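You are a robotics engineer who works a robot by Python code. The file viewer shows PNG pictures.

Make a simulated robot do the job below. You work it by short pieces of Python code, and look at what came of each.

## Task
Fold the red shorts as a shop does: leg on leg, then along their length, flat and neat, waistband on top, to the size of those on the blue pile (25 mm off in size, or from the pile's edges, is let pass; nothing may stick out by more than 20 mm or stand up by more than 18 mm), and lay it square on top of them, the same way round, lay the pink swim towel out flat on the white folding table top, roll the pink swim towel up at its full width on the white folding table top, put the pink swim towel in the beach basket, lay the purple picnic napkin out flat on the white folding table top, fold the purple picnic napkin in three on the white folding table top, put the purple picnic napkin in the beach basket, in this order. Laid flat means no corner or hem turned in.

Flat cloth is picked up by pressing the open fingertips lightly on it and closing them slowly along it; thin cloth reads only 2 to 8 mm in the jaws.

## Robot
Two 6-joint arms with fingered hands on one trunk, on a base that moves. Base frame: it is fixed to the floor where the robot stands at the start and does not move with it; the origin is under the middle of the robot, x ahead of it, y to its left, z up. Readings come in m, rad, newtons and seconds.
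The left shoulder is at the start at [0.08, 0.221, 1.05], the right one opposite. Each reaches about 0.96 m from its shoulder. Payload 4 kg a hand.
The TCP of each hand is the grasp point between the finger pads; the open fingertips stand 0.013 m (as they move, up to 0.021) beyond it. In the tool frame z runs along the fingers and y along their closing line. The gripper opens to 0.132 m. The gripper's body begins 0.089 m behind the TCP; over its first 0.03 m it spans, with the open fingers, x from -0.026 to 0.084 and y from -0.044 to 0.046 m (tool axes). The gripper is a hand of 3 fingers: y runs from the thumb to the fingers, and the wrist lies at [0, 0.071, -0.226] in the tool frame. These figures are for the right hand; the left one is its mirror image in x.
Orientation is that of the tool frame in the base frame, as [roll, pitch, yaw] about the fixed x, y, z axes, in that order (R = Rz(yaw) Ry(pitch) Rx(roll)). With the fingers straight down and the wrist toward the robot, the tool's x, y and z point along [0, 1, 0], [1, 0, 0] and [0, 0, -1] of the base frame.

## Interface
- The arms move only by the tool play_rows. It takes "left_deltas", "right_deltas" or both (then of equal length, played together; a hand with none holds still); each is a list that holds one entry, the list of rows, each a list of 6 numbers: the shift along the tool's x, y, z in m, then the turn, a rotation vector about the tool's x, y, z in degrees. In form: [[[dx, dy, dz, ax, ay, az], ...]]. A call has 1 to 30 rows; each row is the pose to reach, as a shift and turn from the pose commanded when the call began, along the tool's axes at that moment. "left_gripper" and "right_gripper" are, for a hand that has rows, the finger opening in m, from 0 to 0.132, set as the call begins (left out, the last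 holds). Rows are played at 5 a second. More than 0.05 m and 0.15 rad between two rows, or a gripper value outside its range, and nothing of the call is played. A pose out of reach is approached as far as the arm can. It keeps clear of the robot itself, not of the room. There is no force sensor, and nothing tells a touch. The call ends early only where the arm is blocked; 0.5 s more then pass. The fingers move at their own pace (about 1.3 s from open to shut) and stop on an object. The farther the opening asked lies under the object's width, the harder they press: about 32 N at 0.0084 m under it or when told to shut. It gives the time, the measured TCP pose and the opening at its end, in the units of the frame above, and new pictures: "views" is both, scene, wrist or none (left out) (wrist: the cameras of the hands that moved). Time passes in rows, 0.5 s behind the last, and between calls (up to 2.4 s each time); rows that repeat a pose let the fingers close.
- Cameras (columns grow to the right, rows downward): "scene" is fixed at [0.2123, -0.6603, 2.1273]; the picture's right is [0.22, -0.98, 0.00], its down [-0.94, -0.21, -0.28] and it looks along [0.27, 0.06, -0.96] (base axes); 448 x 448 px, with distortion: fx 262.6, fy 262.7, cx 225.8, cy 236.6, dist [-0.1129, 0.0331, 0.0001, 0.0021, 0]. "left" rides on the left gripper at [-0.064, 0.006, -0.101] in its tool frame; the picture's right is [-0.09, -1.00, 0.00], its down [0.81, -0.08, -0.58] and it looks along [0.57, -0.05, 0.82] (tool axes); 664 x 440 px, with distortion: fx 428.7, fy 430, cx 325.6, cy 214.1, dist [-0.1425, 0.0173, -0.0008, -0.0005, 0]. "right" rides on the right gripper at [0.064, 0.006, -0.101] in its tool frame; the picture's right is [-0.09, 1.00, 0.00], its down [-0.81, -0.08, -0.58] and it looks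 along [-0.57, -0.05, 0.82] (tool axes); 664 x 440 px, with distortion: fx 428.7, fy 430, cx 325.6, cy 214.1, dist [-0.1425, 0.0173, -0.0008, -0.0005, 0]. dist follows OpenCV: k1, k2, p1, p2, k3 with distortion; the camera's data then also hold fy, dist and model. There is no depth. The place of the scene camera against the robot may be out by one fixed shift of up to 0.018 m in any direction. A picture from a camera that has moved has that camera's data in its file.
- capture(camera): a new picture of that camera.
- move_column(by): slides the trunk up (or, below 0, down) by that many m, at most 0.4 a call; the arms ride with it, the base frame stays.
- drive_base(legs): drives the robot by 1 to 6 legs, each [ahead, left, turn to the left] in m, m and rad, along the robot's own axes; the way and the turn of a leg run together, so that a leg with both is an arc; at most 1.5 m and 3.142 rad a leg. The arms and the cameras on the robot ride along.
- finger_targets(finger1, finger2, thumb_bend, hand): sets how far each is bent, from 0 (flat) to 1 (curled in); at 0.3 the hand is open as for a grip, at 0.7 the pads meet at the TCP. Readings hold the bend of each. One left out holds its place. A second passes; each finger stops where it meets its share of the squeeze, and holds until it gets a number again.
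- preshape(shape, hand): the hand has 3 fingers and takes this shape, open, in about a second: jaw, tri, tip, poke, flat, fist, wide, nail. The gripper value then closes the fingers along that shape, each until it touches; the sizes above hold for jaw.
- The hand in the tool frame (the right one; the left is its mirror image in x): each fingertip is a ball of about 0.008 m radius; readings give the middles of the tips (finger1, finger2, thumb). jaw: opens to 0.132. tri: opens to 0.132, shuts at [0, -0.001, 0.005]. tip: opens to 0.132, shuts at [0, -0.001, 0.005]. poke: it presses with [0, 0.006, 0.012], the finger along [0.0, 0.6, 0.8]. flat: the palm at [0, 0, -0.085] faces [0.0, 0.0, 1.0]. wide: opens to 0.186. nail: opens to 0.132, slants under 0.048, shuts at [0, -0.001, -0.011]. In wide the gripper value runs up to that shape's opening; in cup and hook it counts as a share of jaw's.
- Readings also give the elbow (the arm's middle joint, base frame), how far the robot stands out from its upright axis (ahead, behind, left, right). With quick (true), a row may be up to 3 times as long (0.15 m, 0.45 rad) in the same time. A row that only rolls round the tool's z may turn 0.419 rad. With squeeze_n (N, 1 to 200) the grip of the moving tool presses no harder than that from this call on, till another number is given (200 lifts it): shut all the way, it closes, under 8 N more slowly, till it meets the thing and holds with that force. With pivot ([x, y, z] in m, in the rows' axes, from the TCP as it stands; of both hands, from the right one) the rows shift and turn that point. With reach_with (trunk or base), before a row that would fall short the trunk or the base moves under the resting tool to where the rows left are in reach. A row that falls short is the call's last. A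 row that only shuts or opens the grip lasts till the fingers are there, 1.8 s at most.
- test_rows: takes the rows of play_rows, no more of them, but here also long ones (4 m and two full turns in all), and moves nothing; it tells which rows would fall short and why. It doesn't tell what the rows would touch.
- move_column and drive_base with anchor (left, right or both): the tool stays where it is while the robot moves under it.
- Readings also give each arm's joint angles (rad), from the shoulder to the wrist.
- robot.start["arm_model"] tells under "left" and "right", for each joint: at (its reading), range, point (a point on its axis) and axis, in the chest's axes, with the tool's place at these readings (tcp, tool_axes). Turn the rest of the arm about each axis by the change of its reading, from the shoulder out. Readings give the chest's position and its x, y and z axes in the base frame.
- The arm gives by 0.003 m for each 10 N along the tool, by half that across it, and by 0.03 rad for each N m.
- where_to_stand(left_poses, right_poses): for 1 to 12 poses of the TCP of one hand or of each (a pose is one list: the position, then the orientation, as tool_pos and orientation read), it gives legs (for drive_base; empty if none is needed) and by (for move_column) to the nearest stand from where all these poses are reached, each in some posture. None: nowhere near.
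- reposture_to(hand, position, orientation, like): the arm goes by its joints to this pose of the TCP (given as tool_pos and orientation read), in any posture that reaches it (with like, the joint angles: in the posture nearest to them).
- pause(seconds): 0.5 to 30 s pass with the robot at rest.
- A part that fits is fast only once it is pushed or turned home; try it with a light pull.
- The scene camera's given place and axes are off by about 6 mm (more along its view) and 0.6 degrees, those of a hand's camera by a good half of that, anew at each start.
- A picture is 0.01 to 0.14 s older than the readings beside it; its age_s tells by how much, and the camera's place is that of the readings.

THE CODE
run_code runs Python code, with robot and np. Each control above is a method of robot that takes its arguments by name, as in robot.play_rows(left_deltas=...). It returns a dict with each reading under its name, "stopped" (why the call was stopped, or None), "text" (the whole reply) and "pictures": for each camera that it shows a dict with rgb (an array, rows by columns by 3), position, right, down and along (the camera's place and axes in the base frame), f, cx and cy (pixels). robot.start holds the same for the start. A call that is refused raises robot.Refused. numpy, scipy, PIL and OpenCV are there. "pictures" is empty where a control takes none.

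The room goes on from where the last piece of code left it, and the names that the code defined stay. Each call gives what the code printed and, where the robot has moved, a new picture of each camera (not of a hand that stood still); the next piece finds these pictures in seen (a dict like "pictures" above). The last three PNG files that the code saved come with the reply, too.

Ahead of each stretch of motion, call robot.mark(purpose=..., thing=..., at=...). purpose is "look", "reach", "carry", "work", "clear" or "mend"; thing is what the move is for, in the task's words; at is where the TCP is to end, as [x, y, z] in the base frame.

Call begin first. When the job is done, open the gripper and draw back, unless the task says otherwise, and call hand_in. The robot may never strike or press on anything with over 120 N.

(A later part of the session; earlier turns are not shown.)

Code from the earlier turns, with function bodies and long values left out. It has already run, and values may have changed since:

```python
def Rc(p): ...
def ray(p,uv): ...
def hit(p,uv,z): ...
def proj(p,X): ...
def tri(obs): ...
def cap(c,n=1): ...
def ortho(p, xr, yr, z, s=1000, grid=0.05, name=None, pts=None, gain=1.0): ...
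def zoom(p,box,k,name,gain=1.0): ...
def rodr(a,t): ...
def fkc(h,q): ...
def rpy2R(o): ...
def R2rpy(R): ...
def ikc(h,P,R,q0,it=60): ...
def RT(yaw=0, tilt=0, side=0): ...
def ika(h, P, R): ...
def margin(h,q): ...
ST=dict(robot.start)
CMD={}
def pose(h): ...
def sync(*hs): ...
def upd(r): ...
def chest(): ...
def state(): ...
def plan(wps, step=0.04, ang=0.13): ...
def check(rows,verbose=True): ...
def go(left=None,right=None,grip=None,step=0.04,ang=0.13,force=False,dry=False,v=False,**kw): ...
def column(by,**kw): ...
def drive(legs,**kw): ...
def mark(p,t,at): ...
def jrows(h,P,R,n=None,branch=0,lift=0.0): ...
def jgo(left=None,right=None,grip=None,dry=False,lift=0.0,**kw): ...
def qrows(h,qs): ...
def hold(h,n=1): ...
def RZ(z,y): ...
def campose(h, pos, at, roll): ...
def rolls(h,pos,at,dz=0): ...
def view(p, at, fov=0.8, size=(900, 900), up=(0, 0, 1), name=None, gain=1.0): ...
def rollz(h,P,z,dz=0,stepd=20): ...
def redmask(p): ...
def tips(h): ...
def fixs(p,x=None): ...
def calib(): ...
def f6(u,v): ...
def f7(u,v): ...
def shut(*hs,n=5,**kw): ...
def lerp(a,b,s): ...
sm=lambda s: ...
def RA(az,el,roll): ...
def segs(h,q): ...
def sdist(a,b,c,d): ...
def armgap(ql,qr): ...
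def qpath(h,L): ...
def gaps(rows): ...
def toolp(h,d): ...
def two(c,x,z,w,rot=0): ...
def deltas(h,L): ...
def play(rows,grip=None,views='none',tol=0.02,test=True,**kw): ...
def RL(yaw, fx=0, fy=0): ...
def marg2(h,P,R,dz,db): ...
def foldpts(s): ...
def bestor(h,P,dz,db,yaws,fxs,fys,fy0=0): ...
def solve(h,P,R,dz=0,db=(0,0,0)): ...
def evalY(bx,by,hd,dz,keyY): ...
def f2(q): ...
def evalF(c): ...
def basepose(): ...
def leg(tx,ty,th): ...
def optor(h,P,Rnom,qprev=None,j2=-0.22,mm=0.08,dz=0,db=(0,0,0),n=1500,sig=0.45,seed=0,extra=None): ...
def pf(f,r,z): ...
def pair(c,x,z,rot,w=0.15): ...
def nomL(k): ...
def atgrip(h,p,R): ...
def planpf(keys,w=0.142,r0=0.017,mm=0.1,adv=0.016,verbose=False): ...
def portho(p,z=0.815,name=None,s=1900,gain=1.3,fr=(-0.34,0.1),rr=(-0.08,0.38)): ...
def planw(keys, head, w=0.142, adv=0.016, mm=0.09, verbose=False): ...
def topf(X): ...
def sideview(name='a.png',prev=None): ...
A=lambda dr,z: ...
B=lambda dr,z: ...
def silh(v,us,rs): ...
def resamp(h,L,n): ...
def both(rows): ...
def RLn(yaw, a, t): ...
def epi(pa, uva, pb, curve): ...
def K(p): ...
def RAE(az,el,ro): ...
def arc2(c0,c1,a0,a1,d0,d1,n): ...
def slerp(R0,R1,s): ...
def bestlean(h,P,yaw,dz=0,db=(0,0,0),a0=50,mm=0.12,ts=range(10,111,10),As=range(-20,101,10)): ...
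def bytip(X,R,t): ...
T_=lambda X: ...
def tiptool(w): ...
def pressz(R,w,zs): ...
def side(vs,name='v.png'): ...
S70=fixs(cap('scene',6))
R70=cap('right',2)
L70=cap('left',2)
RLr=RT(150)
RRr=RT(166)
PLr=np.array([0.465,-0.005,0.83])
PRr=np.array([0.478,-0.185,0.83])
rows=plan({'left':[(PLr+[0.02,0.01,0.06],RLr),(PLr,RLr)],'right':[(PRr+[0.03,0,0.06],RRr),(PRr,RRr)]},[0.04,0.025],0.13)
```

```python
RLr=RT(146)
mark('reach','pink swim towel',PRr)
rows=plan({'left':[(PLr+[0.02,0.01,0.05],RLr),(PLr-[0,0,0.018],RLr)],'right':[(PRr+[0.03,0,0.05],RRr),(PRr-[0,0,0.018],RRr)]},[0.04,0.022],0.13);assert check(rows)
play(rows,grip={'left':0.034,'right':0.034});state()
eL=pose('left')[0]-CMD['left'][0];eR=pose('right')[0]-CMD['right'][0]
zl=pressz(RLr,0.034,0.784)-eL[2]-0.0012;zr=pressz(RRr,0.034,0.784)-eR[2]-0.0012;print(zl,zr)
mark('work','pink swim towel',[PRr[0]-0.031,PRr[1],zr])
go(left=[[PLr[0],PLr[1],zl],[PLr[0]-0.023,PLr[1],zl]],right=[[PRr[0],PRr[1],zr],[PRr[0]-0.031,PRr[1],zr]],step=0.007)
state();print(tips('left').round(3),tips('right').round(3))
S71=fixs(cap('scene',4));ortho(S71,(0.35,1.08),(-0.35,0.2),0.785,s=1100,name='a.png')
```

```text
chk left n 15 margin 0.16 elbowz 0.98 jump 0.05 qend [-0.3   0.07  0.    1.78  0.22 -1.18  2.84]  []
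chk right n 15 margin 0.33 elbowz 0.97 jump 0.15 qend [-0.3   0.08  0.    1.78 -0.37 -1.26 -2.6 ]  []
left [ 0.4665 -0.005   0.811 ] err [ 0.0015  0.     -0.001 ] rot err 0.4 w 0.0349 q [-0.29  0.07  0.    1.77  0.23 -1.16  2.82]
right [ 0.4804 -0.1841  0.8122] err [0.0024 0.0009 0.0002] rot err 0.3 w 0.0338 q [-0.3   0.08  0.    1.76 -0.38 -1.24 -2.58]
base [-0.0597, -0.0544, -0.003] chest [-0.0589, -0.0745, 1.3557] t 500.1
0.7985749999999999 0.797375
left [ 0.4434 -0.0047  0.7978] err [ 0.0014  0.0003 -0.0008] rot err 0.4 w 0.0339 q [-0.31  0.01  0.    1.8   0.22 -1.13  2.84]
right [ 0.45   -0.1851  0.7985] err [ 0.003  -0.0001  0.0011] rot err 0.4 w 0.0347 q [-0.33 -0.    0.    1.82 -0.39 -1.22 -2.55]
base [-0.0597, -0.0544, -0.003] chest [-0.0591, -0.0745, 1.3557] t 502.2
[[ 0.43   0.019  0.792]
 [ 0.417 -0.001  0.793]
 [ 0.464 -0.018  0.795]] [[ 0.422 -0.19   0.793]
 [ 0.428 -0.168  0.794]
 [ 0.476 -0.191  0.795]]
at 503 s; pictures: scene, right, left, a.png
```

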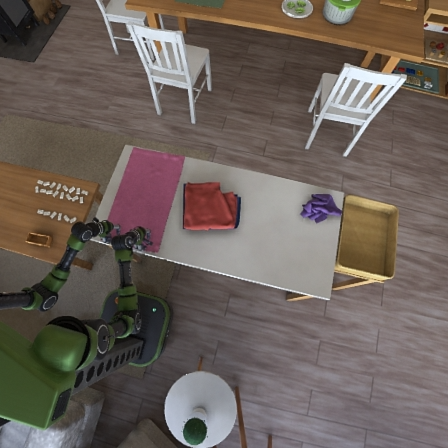

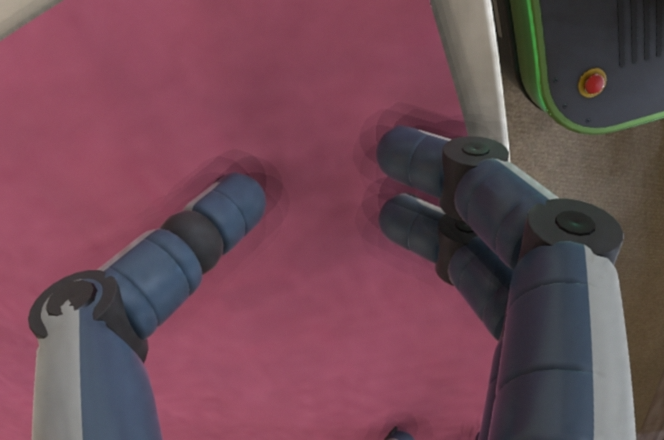

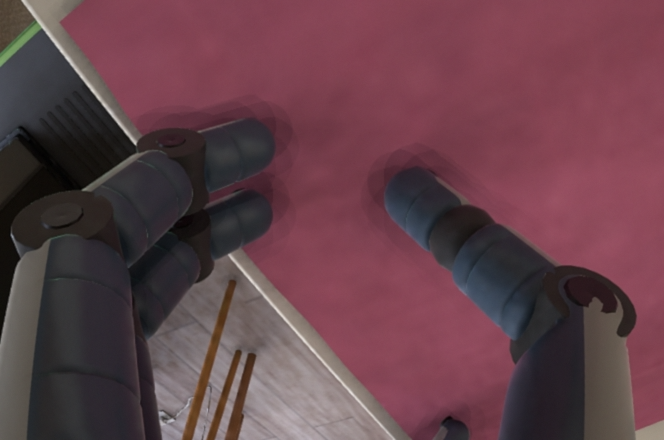

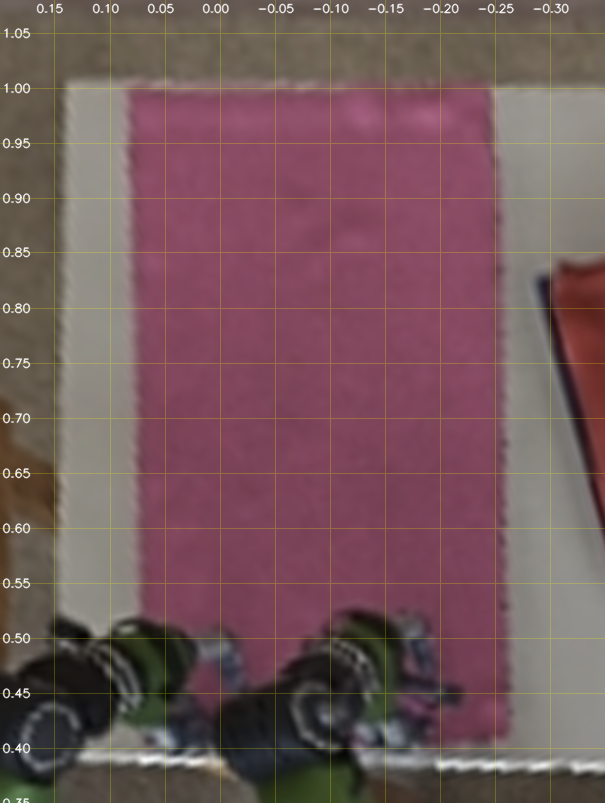

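```python
mark('clear','pink swim towel',[0.39,-0.185,0.88])
RLv=RLn(142,-10,25);RRv=RLn(168,0,25)
go(left=[CMD['left'][0]+[0,0,0.02],(np.array([0.385,0.0,0.88]),RLv)],right=[CMD['right'][0]+[0,0,0.02],(np.array([0.385,-0.185,0.88]),RRv)],step=[0.01,0.025],grip={'left':0.045,'right':0.045},v=True)
upd(robot.pause(seconds=1.5))
S72=fixs(cap('scene',10));R72=cap('right',3);L72=cap('left',3)
im=ortho(S72,(0.35,1.08),(-0.35,0.2),0.785,s=1100,grid=0,gain=1.4)
side([im,ortho(R72,(0.35,1.08),(-0.35,0.2),0.785,s=1100,gain=1.3)],'a.png')
```

```text
chk left n 6 margin 0.15 elbowz 0.98 jump 0.13 qend [-0.39 -0.36  0.    2.24  0.17 -0.79  2.75]  []
chk right n 6 margin 0.32 elbowz 0.97 jump 0.13 qend [-0.52 -0.36  0.    2.25 -0.74 -1.   -2.27]  []
at 506 s; pictures: scene, right, left, a.png
```

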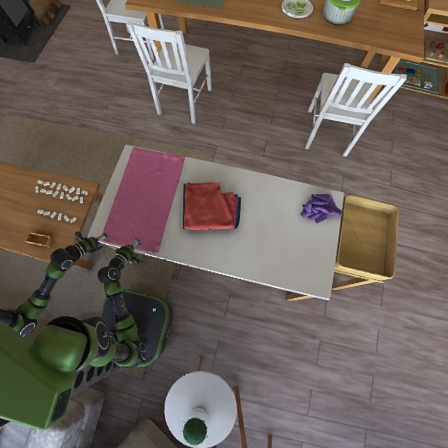

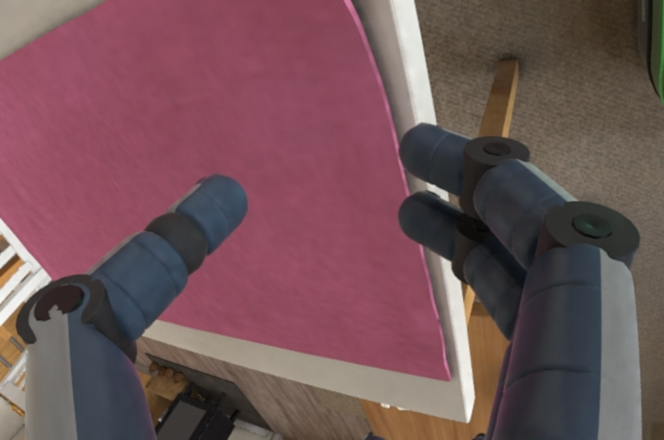

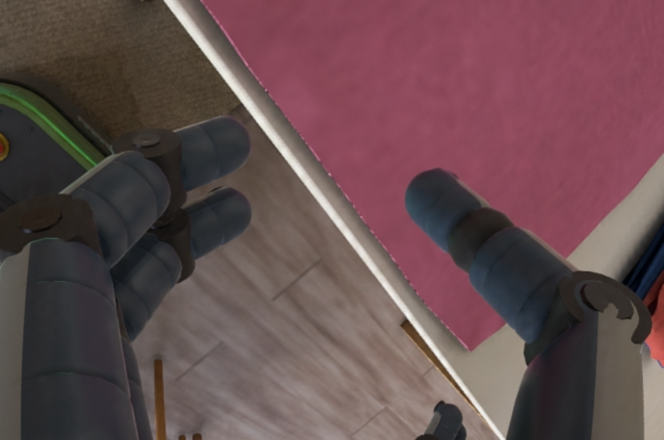

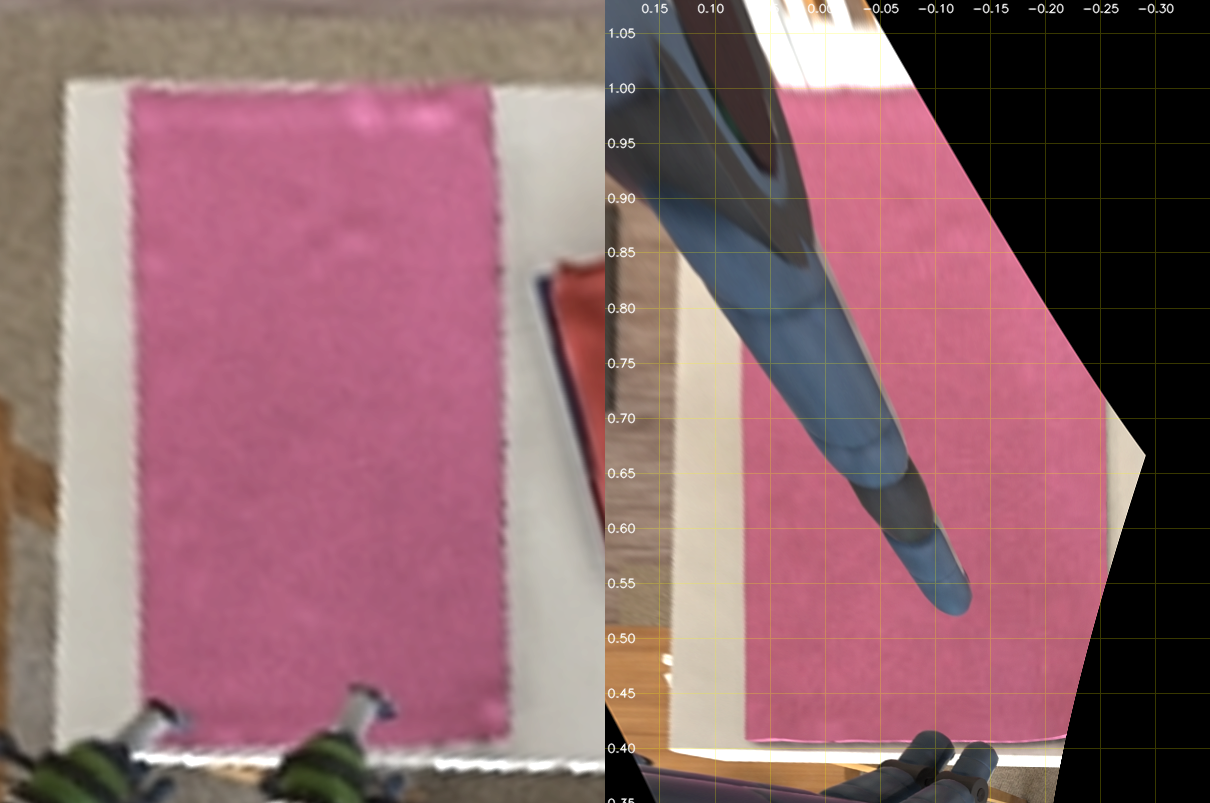

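```python
yl,yr=-0.003,-0.187
for t in (35,45):
    for h,y,yaw in (('left',yl,146),('right',yr,170)):
        for P,R in (([0.38,y,0.785],RT(yaw,-t)),([0.43,y,0.805],RT(yaw,15))):
            q,m=solve(h,np.array(P),R);print(t,h,P,q.round(2),round(m,2))
rows=plan({'left':[(np.array([0.38,yl,0.785]),RT(146,-42))],'right':[(np.array([0.38,yr,0.785]),RT(170,-42))]},0.03,0.13)
print(gaps(rows).round(2));print(robot.test_rows(**{h+'_deltas':deltas(h,rows[h]) for h in rows})['text'][:400])
for p in (L72,R72): print(p['position'])
side([ortho(L72,(0.36,0.46),(-0.3,0.1),0.784,s=3400,gain=1.4,grid=0.02)],'a.png');side([ortho(R72,(0.36,0.46),(-0.3,0.1),0.784,s=3400,gain=1.3,grid=0.02)],'b.png')
```

```text
35 left [0.38, -0.003, 0.785] [-0.24 -0.44  0.    1.92  1.1  -0.39  1.99] 0.64
35 left [0.43, -0.003, 0.805] [-0.35  0.14  0.    1.7   0.12 -1.41  2.91] 0.09
35 right [0.38, -0.187, 0.785] [-0.64 -0.42  0.    1.92 -1.28 -0.83 -1.73] 0.65
35 right [0.43, -0.187, 0.805] [-0.25  0.1   0.    1.75 -0.19 -1.46 -2.73] 0.27
45 left [0.38, -0.003, 0.785] [-0.21 -0.47  0.    1.84  1.86 -0.41  1.25] 0.68
45 left [0.43, -0.003, 0.805] [-0.35  0.14  0.    1.7   0.12 -1.41  2.91] 0.09
45 right [0.38, -0.187, 0.785] [-0.72 -0.43  0.    1.83 -1.61 -0.89 -1.42] 0.72
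45 right [0.43, -0.187, 0.805] [-0.25  0.1   0.    1.75 -0.19 -1.46 -2.73] 0.27
[0.09 0.09 0.1  0.1 ]
every row is in reach
left fingertips at the last pose, as now bent (base frame): [[0.372, 0.018, 0.761], [0.359, -0.002, 0.761], [0.402, -0.017, 0.803]]
right fingertips at the last pose, as now bent (base frame): [[0.361, -0.195, 0.76], [0.366, -0.172, 0.76], [0.408, -0.191, 0.804]]
[0.3757 0.0614 0.9827]
[ 0.328  -0.2483  0.9642]
at 506 s; pictures: scene, a.png, b.png
```

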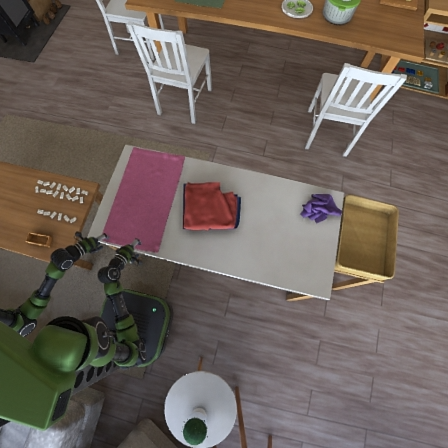

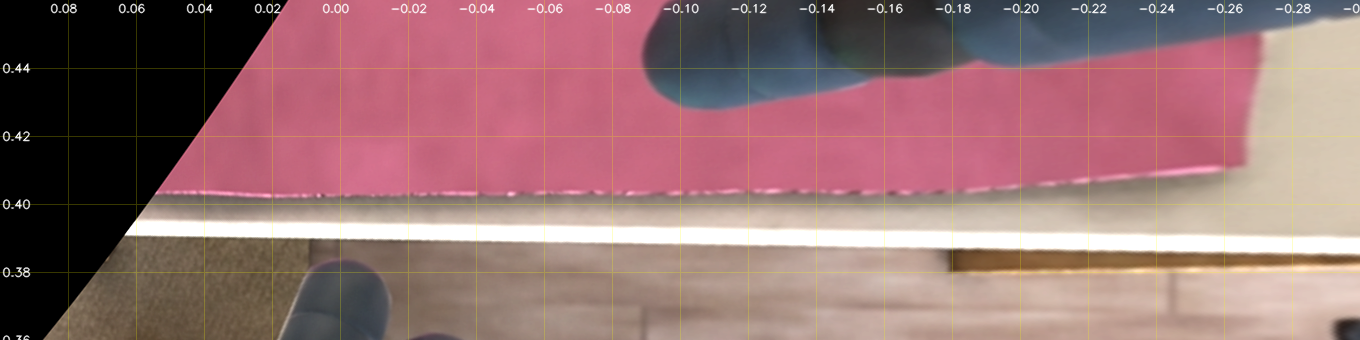

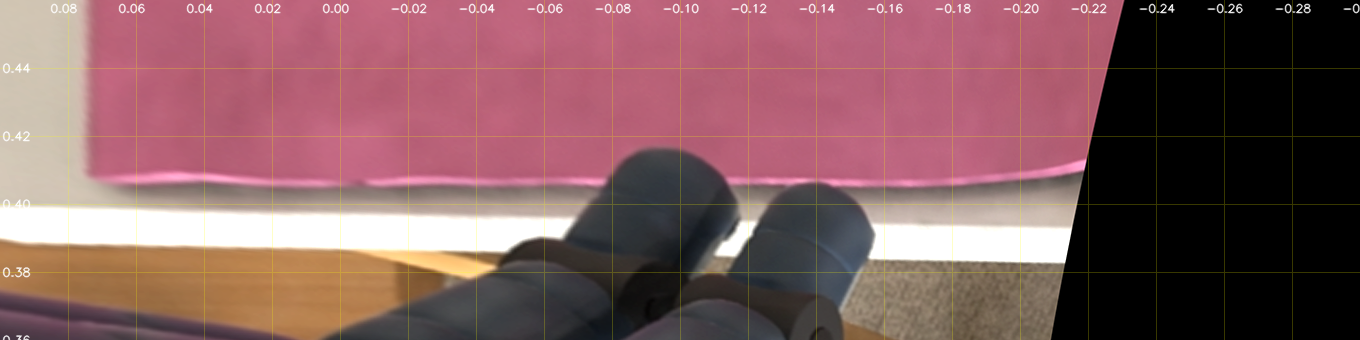

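```python
RL1=RT(146,-35);RR1=RT(170,-35)
w=0.066;tt=tiptool(w)[2]
def TH(h,x,z,R,w=w): return bytip([x,(yl-0.008 if h=='left' else yr-0.003),z],R,tiptool(w)[2])
mark('reach','pink swim towel',TH('right',0.431,0.793,RR1))
go(left=[(TH('left',0.431,0.815,RL1),RL1),TH('left',0.431,0.7925,RL1)],right=[(TH('right',0.429,0.815,RR1),RR1),TH('right',0.429,0.7915,RR1)],step=[0.025,0.009],grip={'left':w,'right':w},v=True)
state();print(tips('left').round(3),tips('right').round(3))
```

```text
chk left n 7 margin 0.35 elbowz 0.99 jump 0.31 qend [-0.17 -0.39  0.    1.85  1.2  -0.45  1.88]  []
chk right n 7 margin 0.39 elbowz 0.98 jump 0.14 qend [-0.62 -0.38  0.    1.85 -1.3  -0.81 -1.7 ]  []
left [0.4029 0.0108 0.7729] err [ 0.0026  0.0011 -0.0002] rot err 0.2 w 0.0657 q [-0.17 -0.38  0.    1.84  1.21 -0.44  1.86]
right [ 0.3949 -0.1823  0.7716] err [ 0.0024  0.0013 -0.0005] rot err 0.4 w 0.0662 q [-0.63 -0.38  0.    1.84 -1.31 -0.8  -1.68]
base [-0.0597, -0.0544, -0.003] chest [-0.0604, -0.0746, 1.3543] t 508.1
[[ 0.384  0.038  0.745]
 [ 0.371  0.018  0.746]
 [ 0.434 -0.009  0.794]] [[ 0.363 -0.188  0.743]
 [ 0.366 -0.166  0.744]
 [ 0.431 -0.188  0.792]]
at 508 s; pictures: scene, right, left
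```

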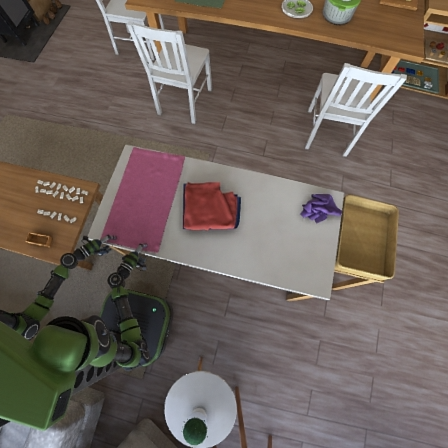

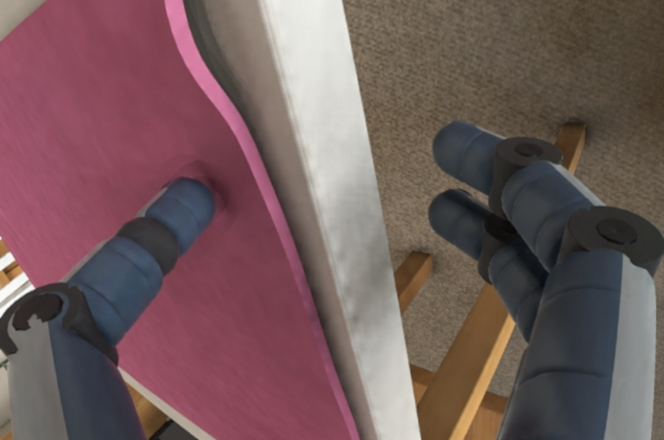

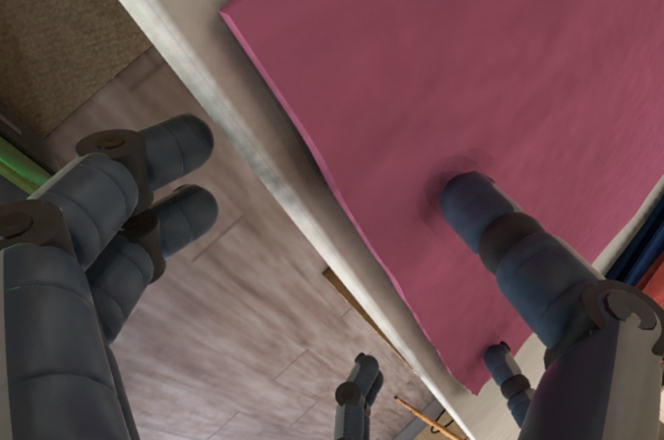

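```python
R73=cap('right',3);L73=cap('left',3)
zoom(L73,(400,320,540,420),6,'a.png',1.5);zoom(L72,(400,280,540,380),6,'b.png',1.5)
print(tri([(L72,(470,351)),(L73,(476,394))]))
for uv in [(165,2),(178,48),(205,88),(235,125),(262,200),(290,280)]:
    print(uv,hit(R73,uv,0.784).round(3), 'if x=0.404:', (lambda o,d:(o+d*(0.404-o[0])/d[0]).round(3))(R73['position'],ray(R73,[uv])[0]))
print(R73['position'])
```

```text
(array([ 0.4105, -0.2589,  0.7879]), [array([ 0.3, -0.2]), array([-0.3,  0.3])])
(165, 2) [ 0.421 -0.242  0.784] if x=0.404: [ 0.404 -0.241  0.796]
(178, 48) [ 0.422 -0.231  0.784] if x=0.404: [ 0.404 -0.232  0.796]
(205, 88) [ 0.417 -0.219  0.784] if x=0.404: [ 0.404 -0.222  0.793]
(235, 125) [ 0.41  -0.209  0.784] if x=0.404: [ 0.404 -0.211  0.789]
(262, 200) [ 0.41  -0.187  0.784] if x=0.404: [ 0.404 -0.19   0.788]
(290, 280) [ 0.41  -0.158  0.784] if x=0.404: [ 0.404 -0.163  0.788]
[ 0.3226 -0.2368  0.8518]
at 508 s; pictures: a.png, b.png
```

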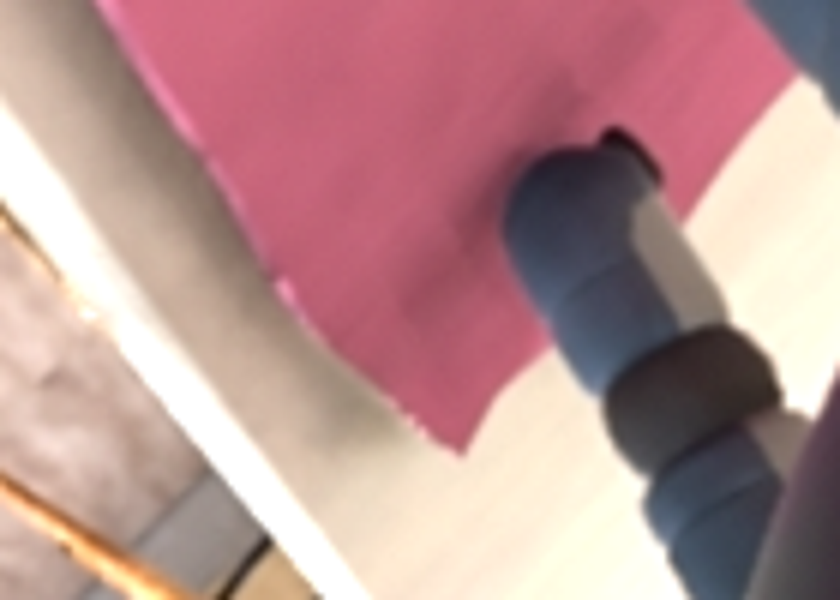

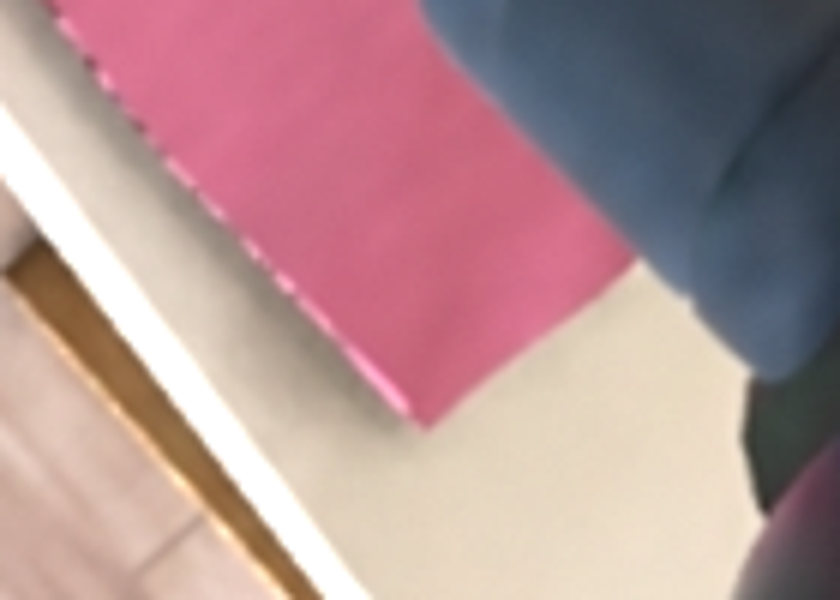

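```python
mark('work','pink swim towel',TH('right',0.395,0.7905,RR1))
go(left=[TH('left',0.431,0.790,RL1),TH('left',0.397,0.790,RL1)],right=[TH('right',0.429,0.7908,RR1),TH('right',0.394,0.7908,RR1)],step=[0.005,0.009])
print(tips('left').round(3),tips('right').round(3))
R74=cap('right',1);L74=cap('left',1);side([L74['rgb'],R74['rgb']],'a.png')
```

```text
[[ 0.35   0.038  0.744]
 [ 0.336  0.019  0.745]
 [ 0.4   -0.009  0.792]] [[ 0.328 -0.19   0.742]
 [ 0.332 -0.167  0.743]
 [ 0.397 -0.19   0.792]]
at 510 s; pictures: scene, right, left, a.png
```

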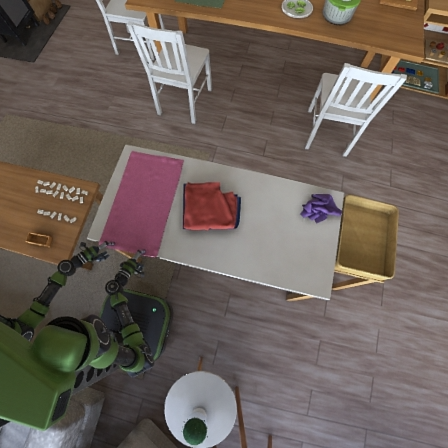

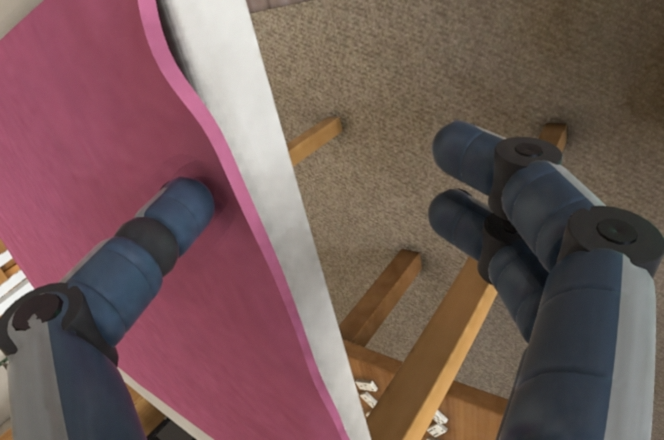

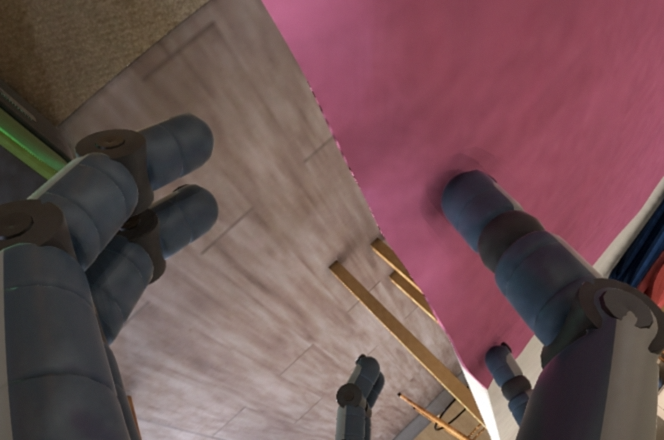

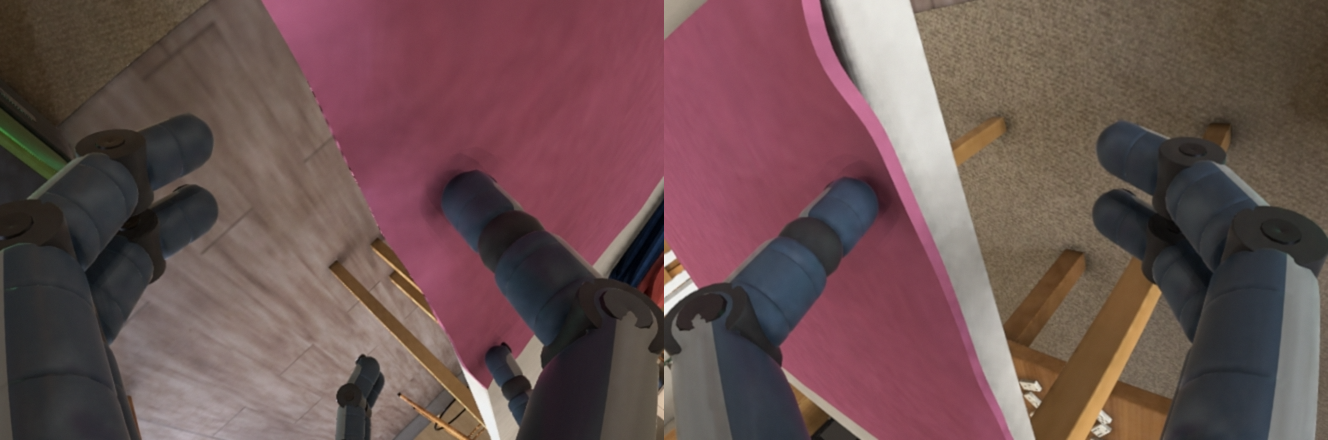

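```python
S74=fixs(cap('scene',6))
for uv in [(270,10),(330,125),(380,235),(440,325)]: print('L',hit(L74,uv,0.784).round(3))
for uv in [(145,5),(195,110),(230,160),(270,260),(335,420)]: print('R',hit(R74,uv,0.785).round(3),hit(R74,uv,0.79).round(3))
print(L74['position'],R74['position'])
ortho(S74,(0.3,1.05),(-0.35,0.2),0.785,s=1100,name='a.png')
```

```text
L [0.375 0.067 0.784]
L [0.374 0.039 0.784]
L [ 0.372 -0.005  0.784]
L [ 0.376 -0.094  0.784]
R [ 0.392 -0.243  0.785] [ 0.384 -0.242  0.79 ]
R [ 0.387 -0.214  0.785] [ 0.38  -0.216  0.79 ]
R [ 0.38  -0.199  0.785] [ 0.373 -0.202  0.79 ]
R [ 0.379 -0.166  0.785] [ 0.372 -0.171  0.79 ]
R [ 0.377 -0.084  0.785] [ 0.37  -0.095  0.79 ]
[0.3511 0.0985 0.851 ] [ 0.2882 -0.2362  0.8507]
at 510 s; pictures: a.png
```

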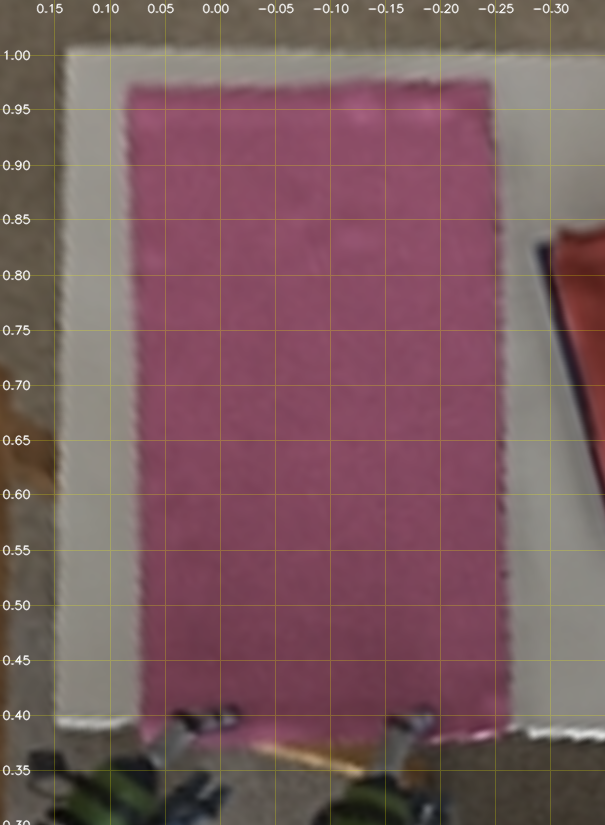

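```python
go(left=[TH('left',0.391,0.790,RL1)],right=[TH('right',0.388,0.7908,RR1)],step=0.006)
eL=np.array([0.003,0.001,0]);eR=np.array([0.0025,0.001,0])
PLp=np.array([0.3885,yl+0.006,0.7885])-eL;PRp=np.array([0.391,yr,0.7885])-eR
go(left=[PLp],right=[PRp],step=0.012)
play({h:hold(h,2) for h in ('left','right')},grip={'left':0.024,'right':0.024})
print(tips('left').round(3),tips('right').round(3))
R75=cap('right',1);L75=cap('left',1);side([L75['rgb'],R75['rgb']],'a.png')
```

```text
[[ 0.384  0.019  0.777]
 [ 0.371 -0.001  0.776]
 [ 0.397 -0.004  0.795]] [[ 0.376 -0.197  0.772]
 [ 0.38  -0.174  0.774]
 [ 0.411 -0.191  0.798]]
at 514 s; pictures: scene, right, left, a.png
```

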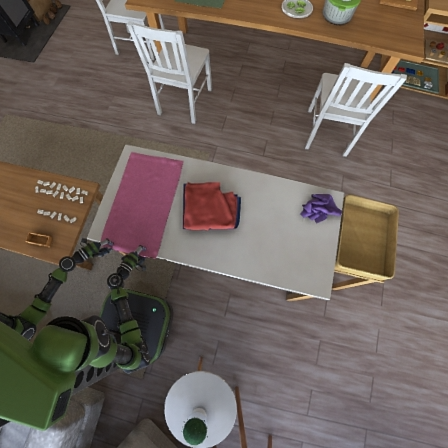

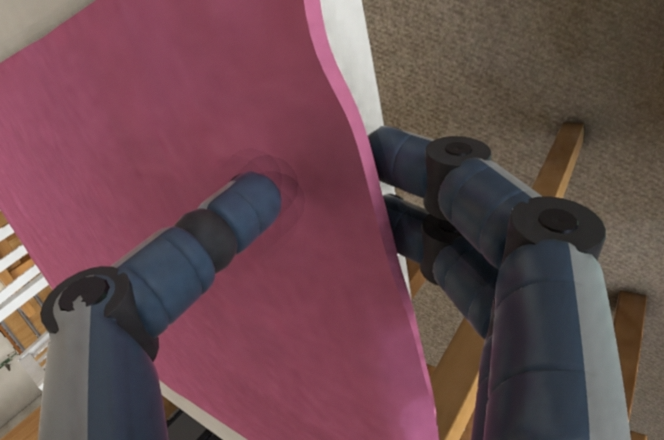

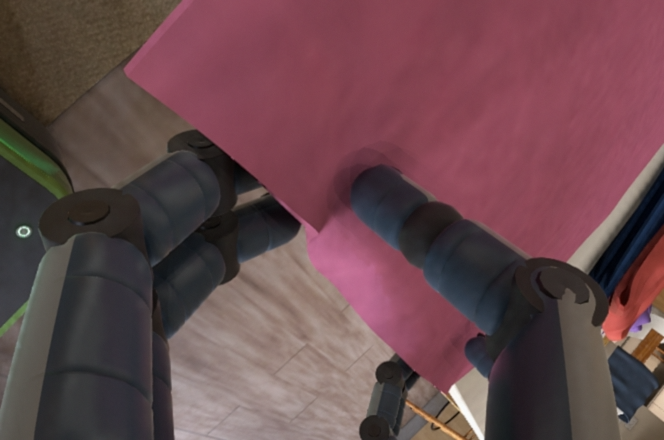

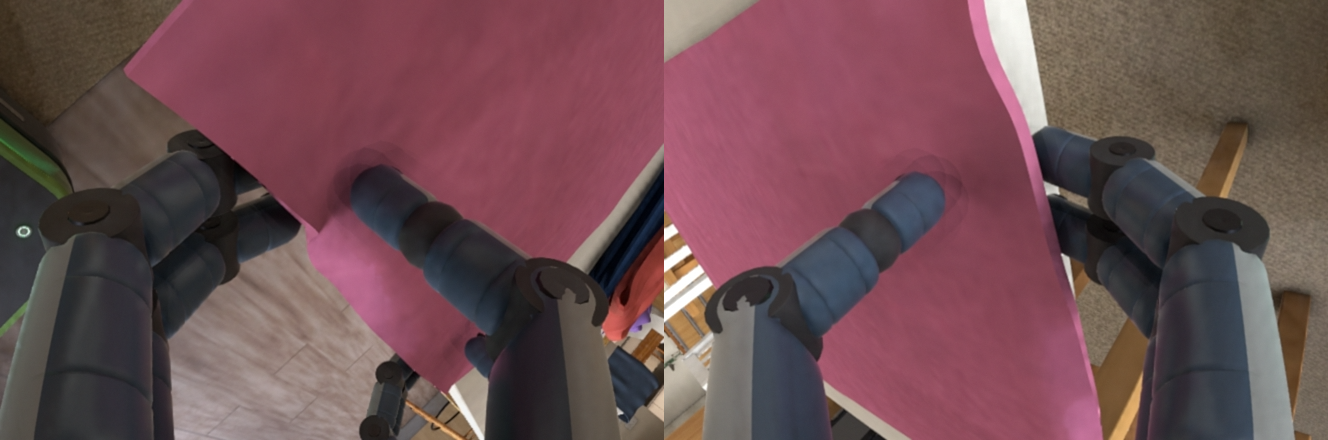

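```python
go(left=[PLp+[0.003,0,0.009]],right=[PRp+[-0.003,0,0.011]],step=0.006)
play({h:hold(h,5) for h in ('left','right')},grip={'left':0.0,'right':0.0},squeeze_n=14)
print(ST['left_fingertips'],ST['right_fingertips']);print(pose('left')[0],pose('right')[0])
R76=cap('right',1);L76=cap('left',1);side([L76['rgb'],R76['rgb']],'a.png')
```

```text
[[-0.0124, 0.0185, 0.0051], [0.0118, 0.0106, 0.007], [0.0001, -0.0053, 0.005]] [[0.0122, 0.0045, 0.006], [-0.0117, 0.0058, 0.0068], [0.0007, -0.011, 0.0049]]
[0.3891 0.0022 0.7972] [ 0.387  -0.1881  0.8002]
at 517 s; pictures: scene, right, left, a.png
```

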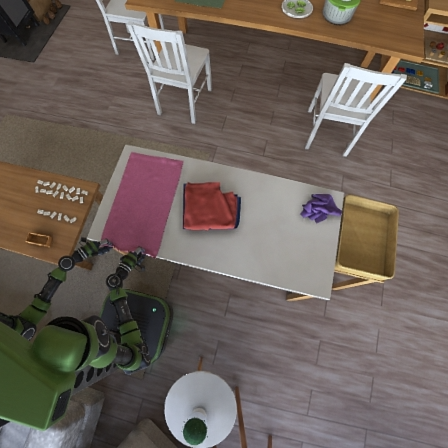

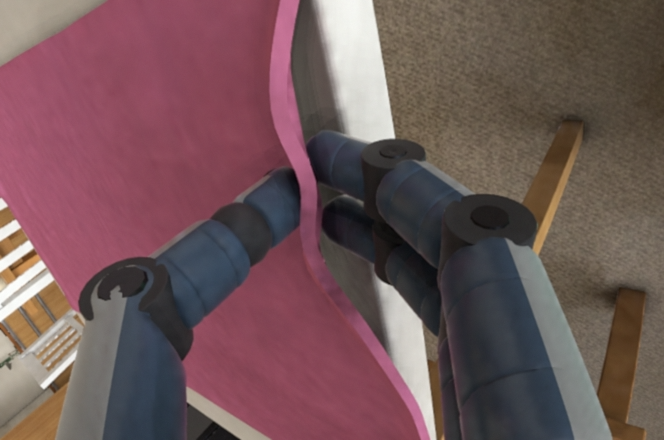

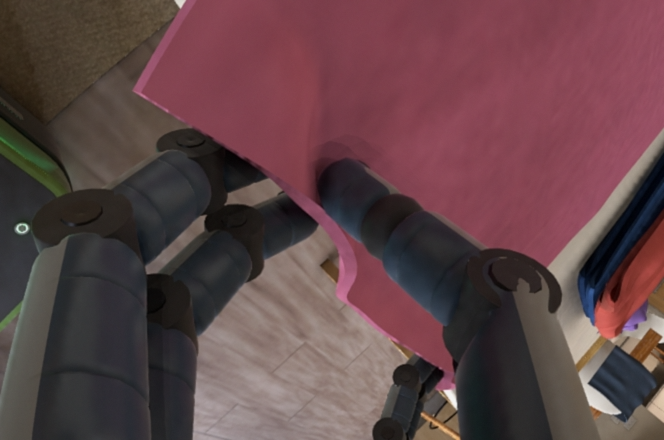

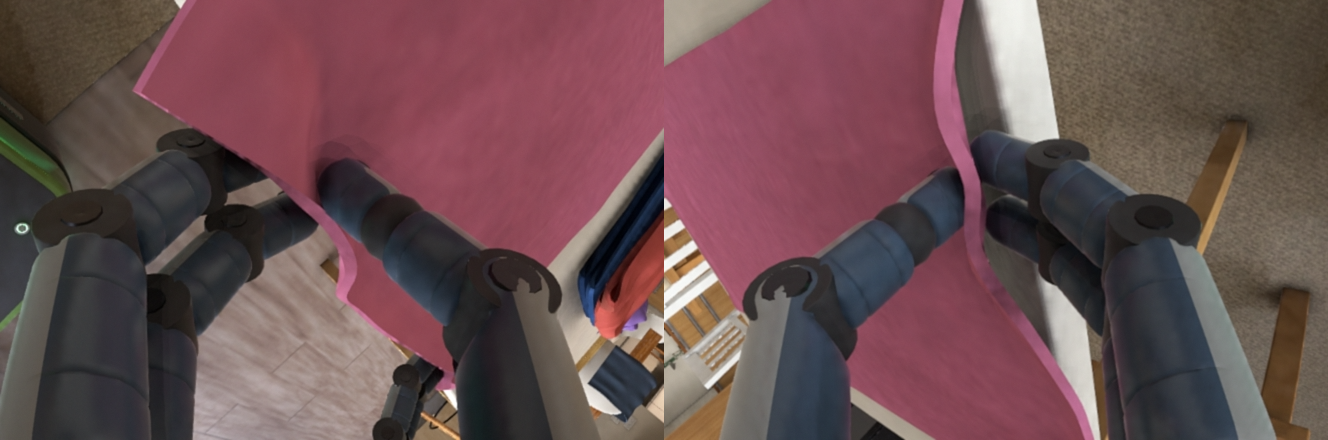

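```python
def Ry(d): return rodr([0,1,0],np.radians(d))
print((Ry(55)@RL1)[:,2].round(2),(Ry(55)@RR1)[:,2].round(2))
arc=[(0.390,0.812,14),(0.404,0.818,30),(0.420,0.812,45),(0.428,0.806,54)]
yL,yR=CMD['left'][0][1],CMD['right'][0][1]
rows=plan({'left':[(np.array([x-0.002,yL,z]),Ry(a)@RL1) for x,z,a in arc],'right':[(np.array([x-0.002,yR,z]),Ry(a)@RR1) for x,z,a in arc]},0.006,0.1)
ok=check(rows);print(gaps(rows).round(2));assert ok
mark('work','pink swim towel',rows['right'][-1][0])
play(rows)
print(ST['left_fingertips'],ST['right_fingertips']);print(tips('left').round(3),tips('right').round(3))
R77=cap('right',1);L77=cap('left',1);side([L77['rgb'],R77['rgb']],'a.png')
```

```text
[-0.4  -0.32 -0.86] [-0.35 -0.1  -0.93]
chk left n 11 margin 0.01 elbowz 0.97 jump 0.23 qend [-0.1   0.15  0.    1.62  0.56 -1.41  2.99]  []
chk right n 11 margin 0.21 elbowz 0.97 jump 0.20 qend [-0.31  0.16  0.    1.68 -0.28 -1.55 -2.79]  []
[0.1 0.1 0.1 0.1 0.1 0.1 0.1 0.1 0.1 0.1 0.1]
[[-0.012, 0.0181, 0.0051], [0.013, 0.0117, 0.0083], [0.0002, -0.0041, 0.0049]] [[0.0122, 0.0045, 0.006], [-0.0118, 0.0071, 0.0065], [0.0003, -0.0101, 0.0053]]
[[ 0.414  0.02   0.8  ]
 [ 0.41  -0.005  0.807]
 [ 0.429 -0.001  0.801]] [[ 0.421 -0.2    0.804]
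 [ 0.421 -0.176  0.801]
 [ 0.436 -0.19   0.799]]
at 520 s; pictures: scene, right, left, a.png
```

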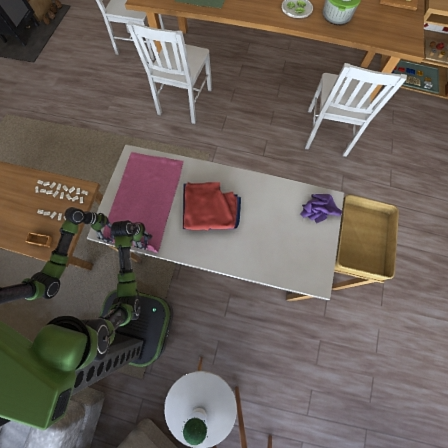

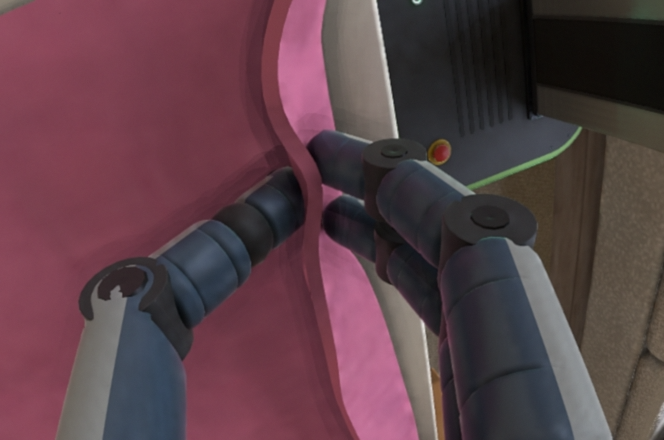

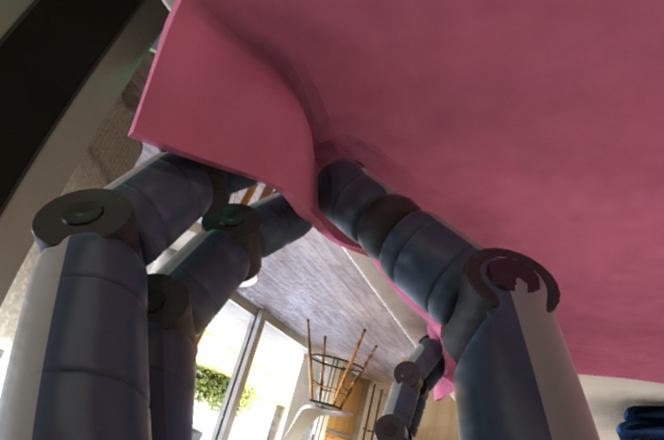

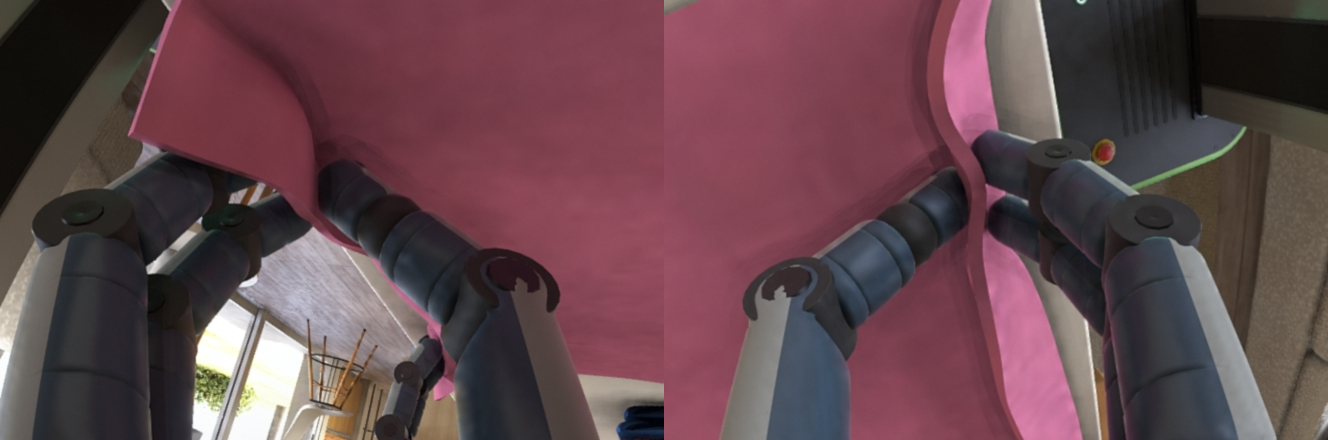

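```python
vl=view(L77,[0.42,0.02,0.80],fov=0.16,size=(900,700),gain=1.5);vr=view(R77,[0.42,-0.2,0.80],fov=0.16,size=(500,700),gain=1.3)
side([vl,vr],'a.png');print(L77['position'],R77['position'])
S77=fixs(cap('scene',6));ortho(S77,(0.3,1.05),(-0.35,0.2),0.785,s=1100,name='b.png')
print(hit(L77,(132,135),0.815),hit(L77,(132,135),0.81),hit(L77,(132,135),0.82))
```

```text
[0.4824 0.0922 0.8654] [ 0.4504 -0.2398  0.9127]
[0.3944 0.0438 0.815 ] [0.3856 0.039  0.81  ] [0.4031 0.0486 0.82  ]
at 520 s; pictures: a.png, b.png
```

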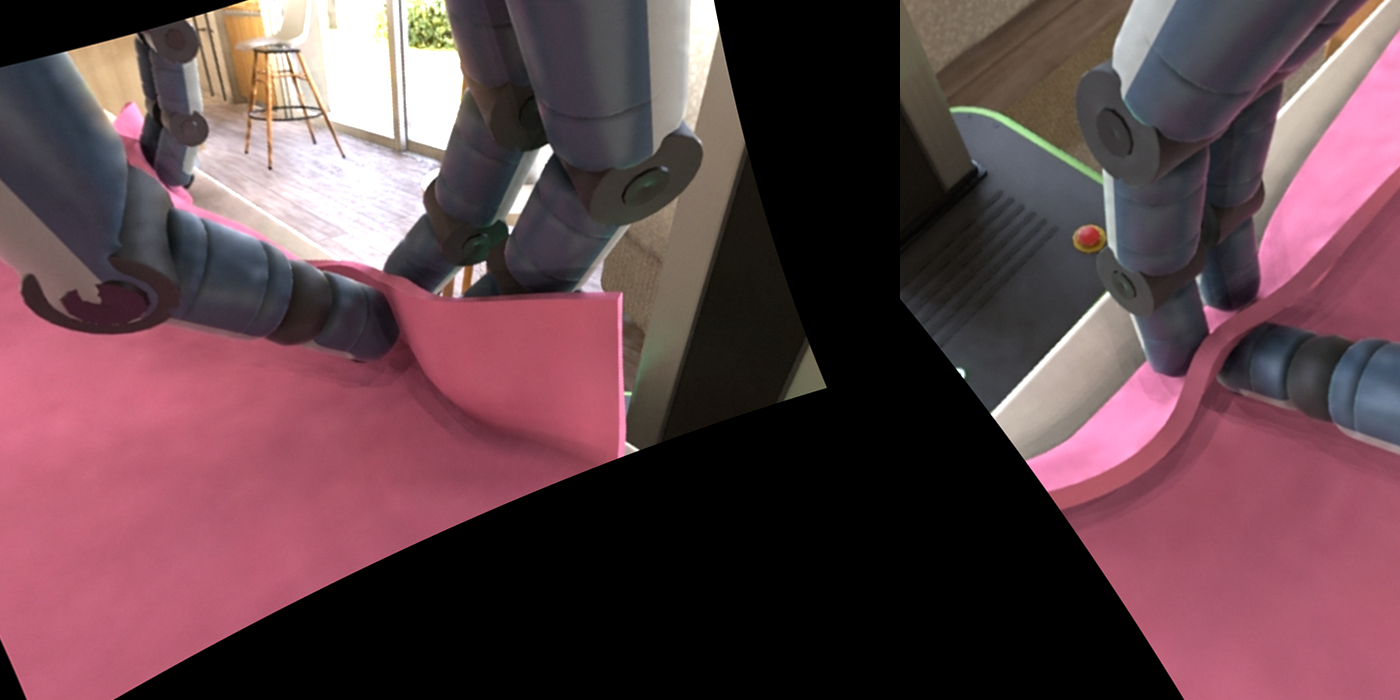

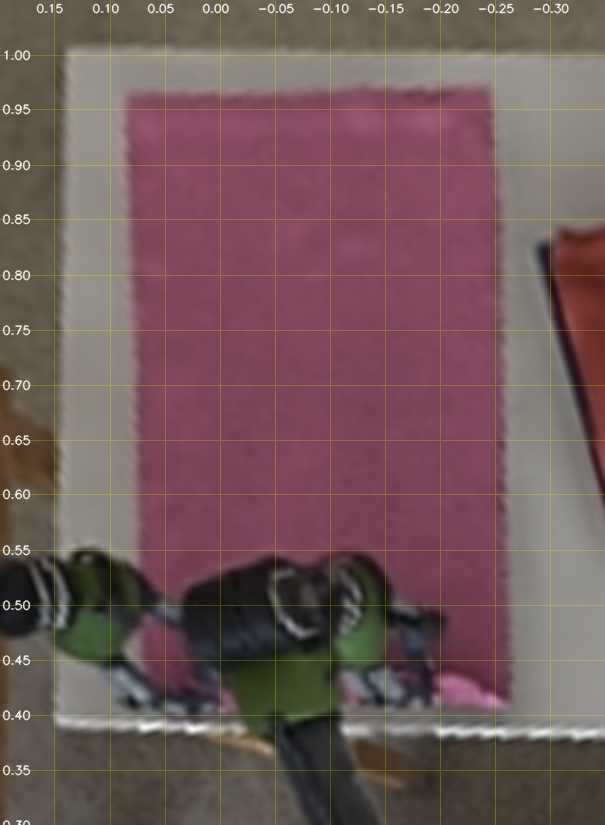

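```python
def RR_(h,a): return Ry(a)@(RL1 if h=='left' else RR1)
go(left=[(np.array([0.434,yL+0.004,0.805]),RR_('left',48))],right=[(np.array([0.433,yR-0.002,0.805]),RR_('right',48))],step=0.005)
go(left=[(np.array([0.448,yL+0.004,0.812]),RR_('left',38)),(np.array([0.459,yL+0.004,0.808]),RR_('left',28))],right=[(np.array([0.448,yR-0.004,0.812]),RR_('right',38)),(np.array([0.459,yR-0.006,0.808]),RR_('right',28))],step=0.006,grip={'left':0.03,'right':0.03})
print(tips('left').round(3),tips('right').round(3))
R78=cap('right',1);L78=cap('left',1)
vl=view(L78,[0.43,0.02,0.80],fov=0.16,size=(800,700),gain=1.5);vr=view(R78,[0.43,-0.2,0.80],fov=0.16,size=(600,700),gain=1.3)
side([vl,vr],'a.png')
S78=fixs(cap('scene',6));ortho(S78,(0.3,0.6),(-0.35,0.2),0.79,s=2000,name='b.png')
```

```text
[[ 0.447  0.025  0.797]
 [ 0.435  0.005  0.802]
 [ 0.481 -0.007  0.809]] [[ 0.438 -0.204  0.801]
 [ 0.441 -0.179  0.8  ]
 [ 0.487 -0.198  0.808]]
at 523 s; pictures: scene, right, left, a.png, b.png
```

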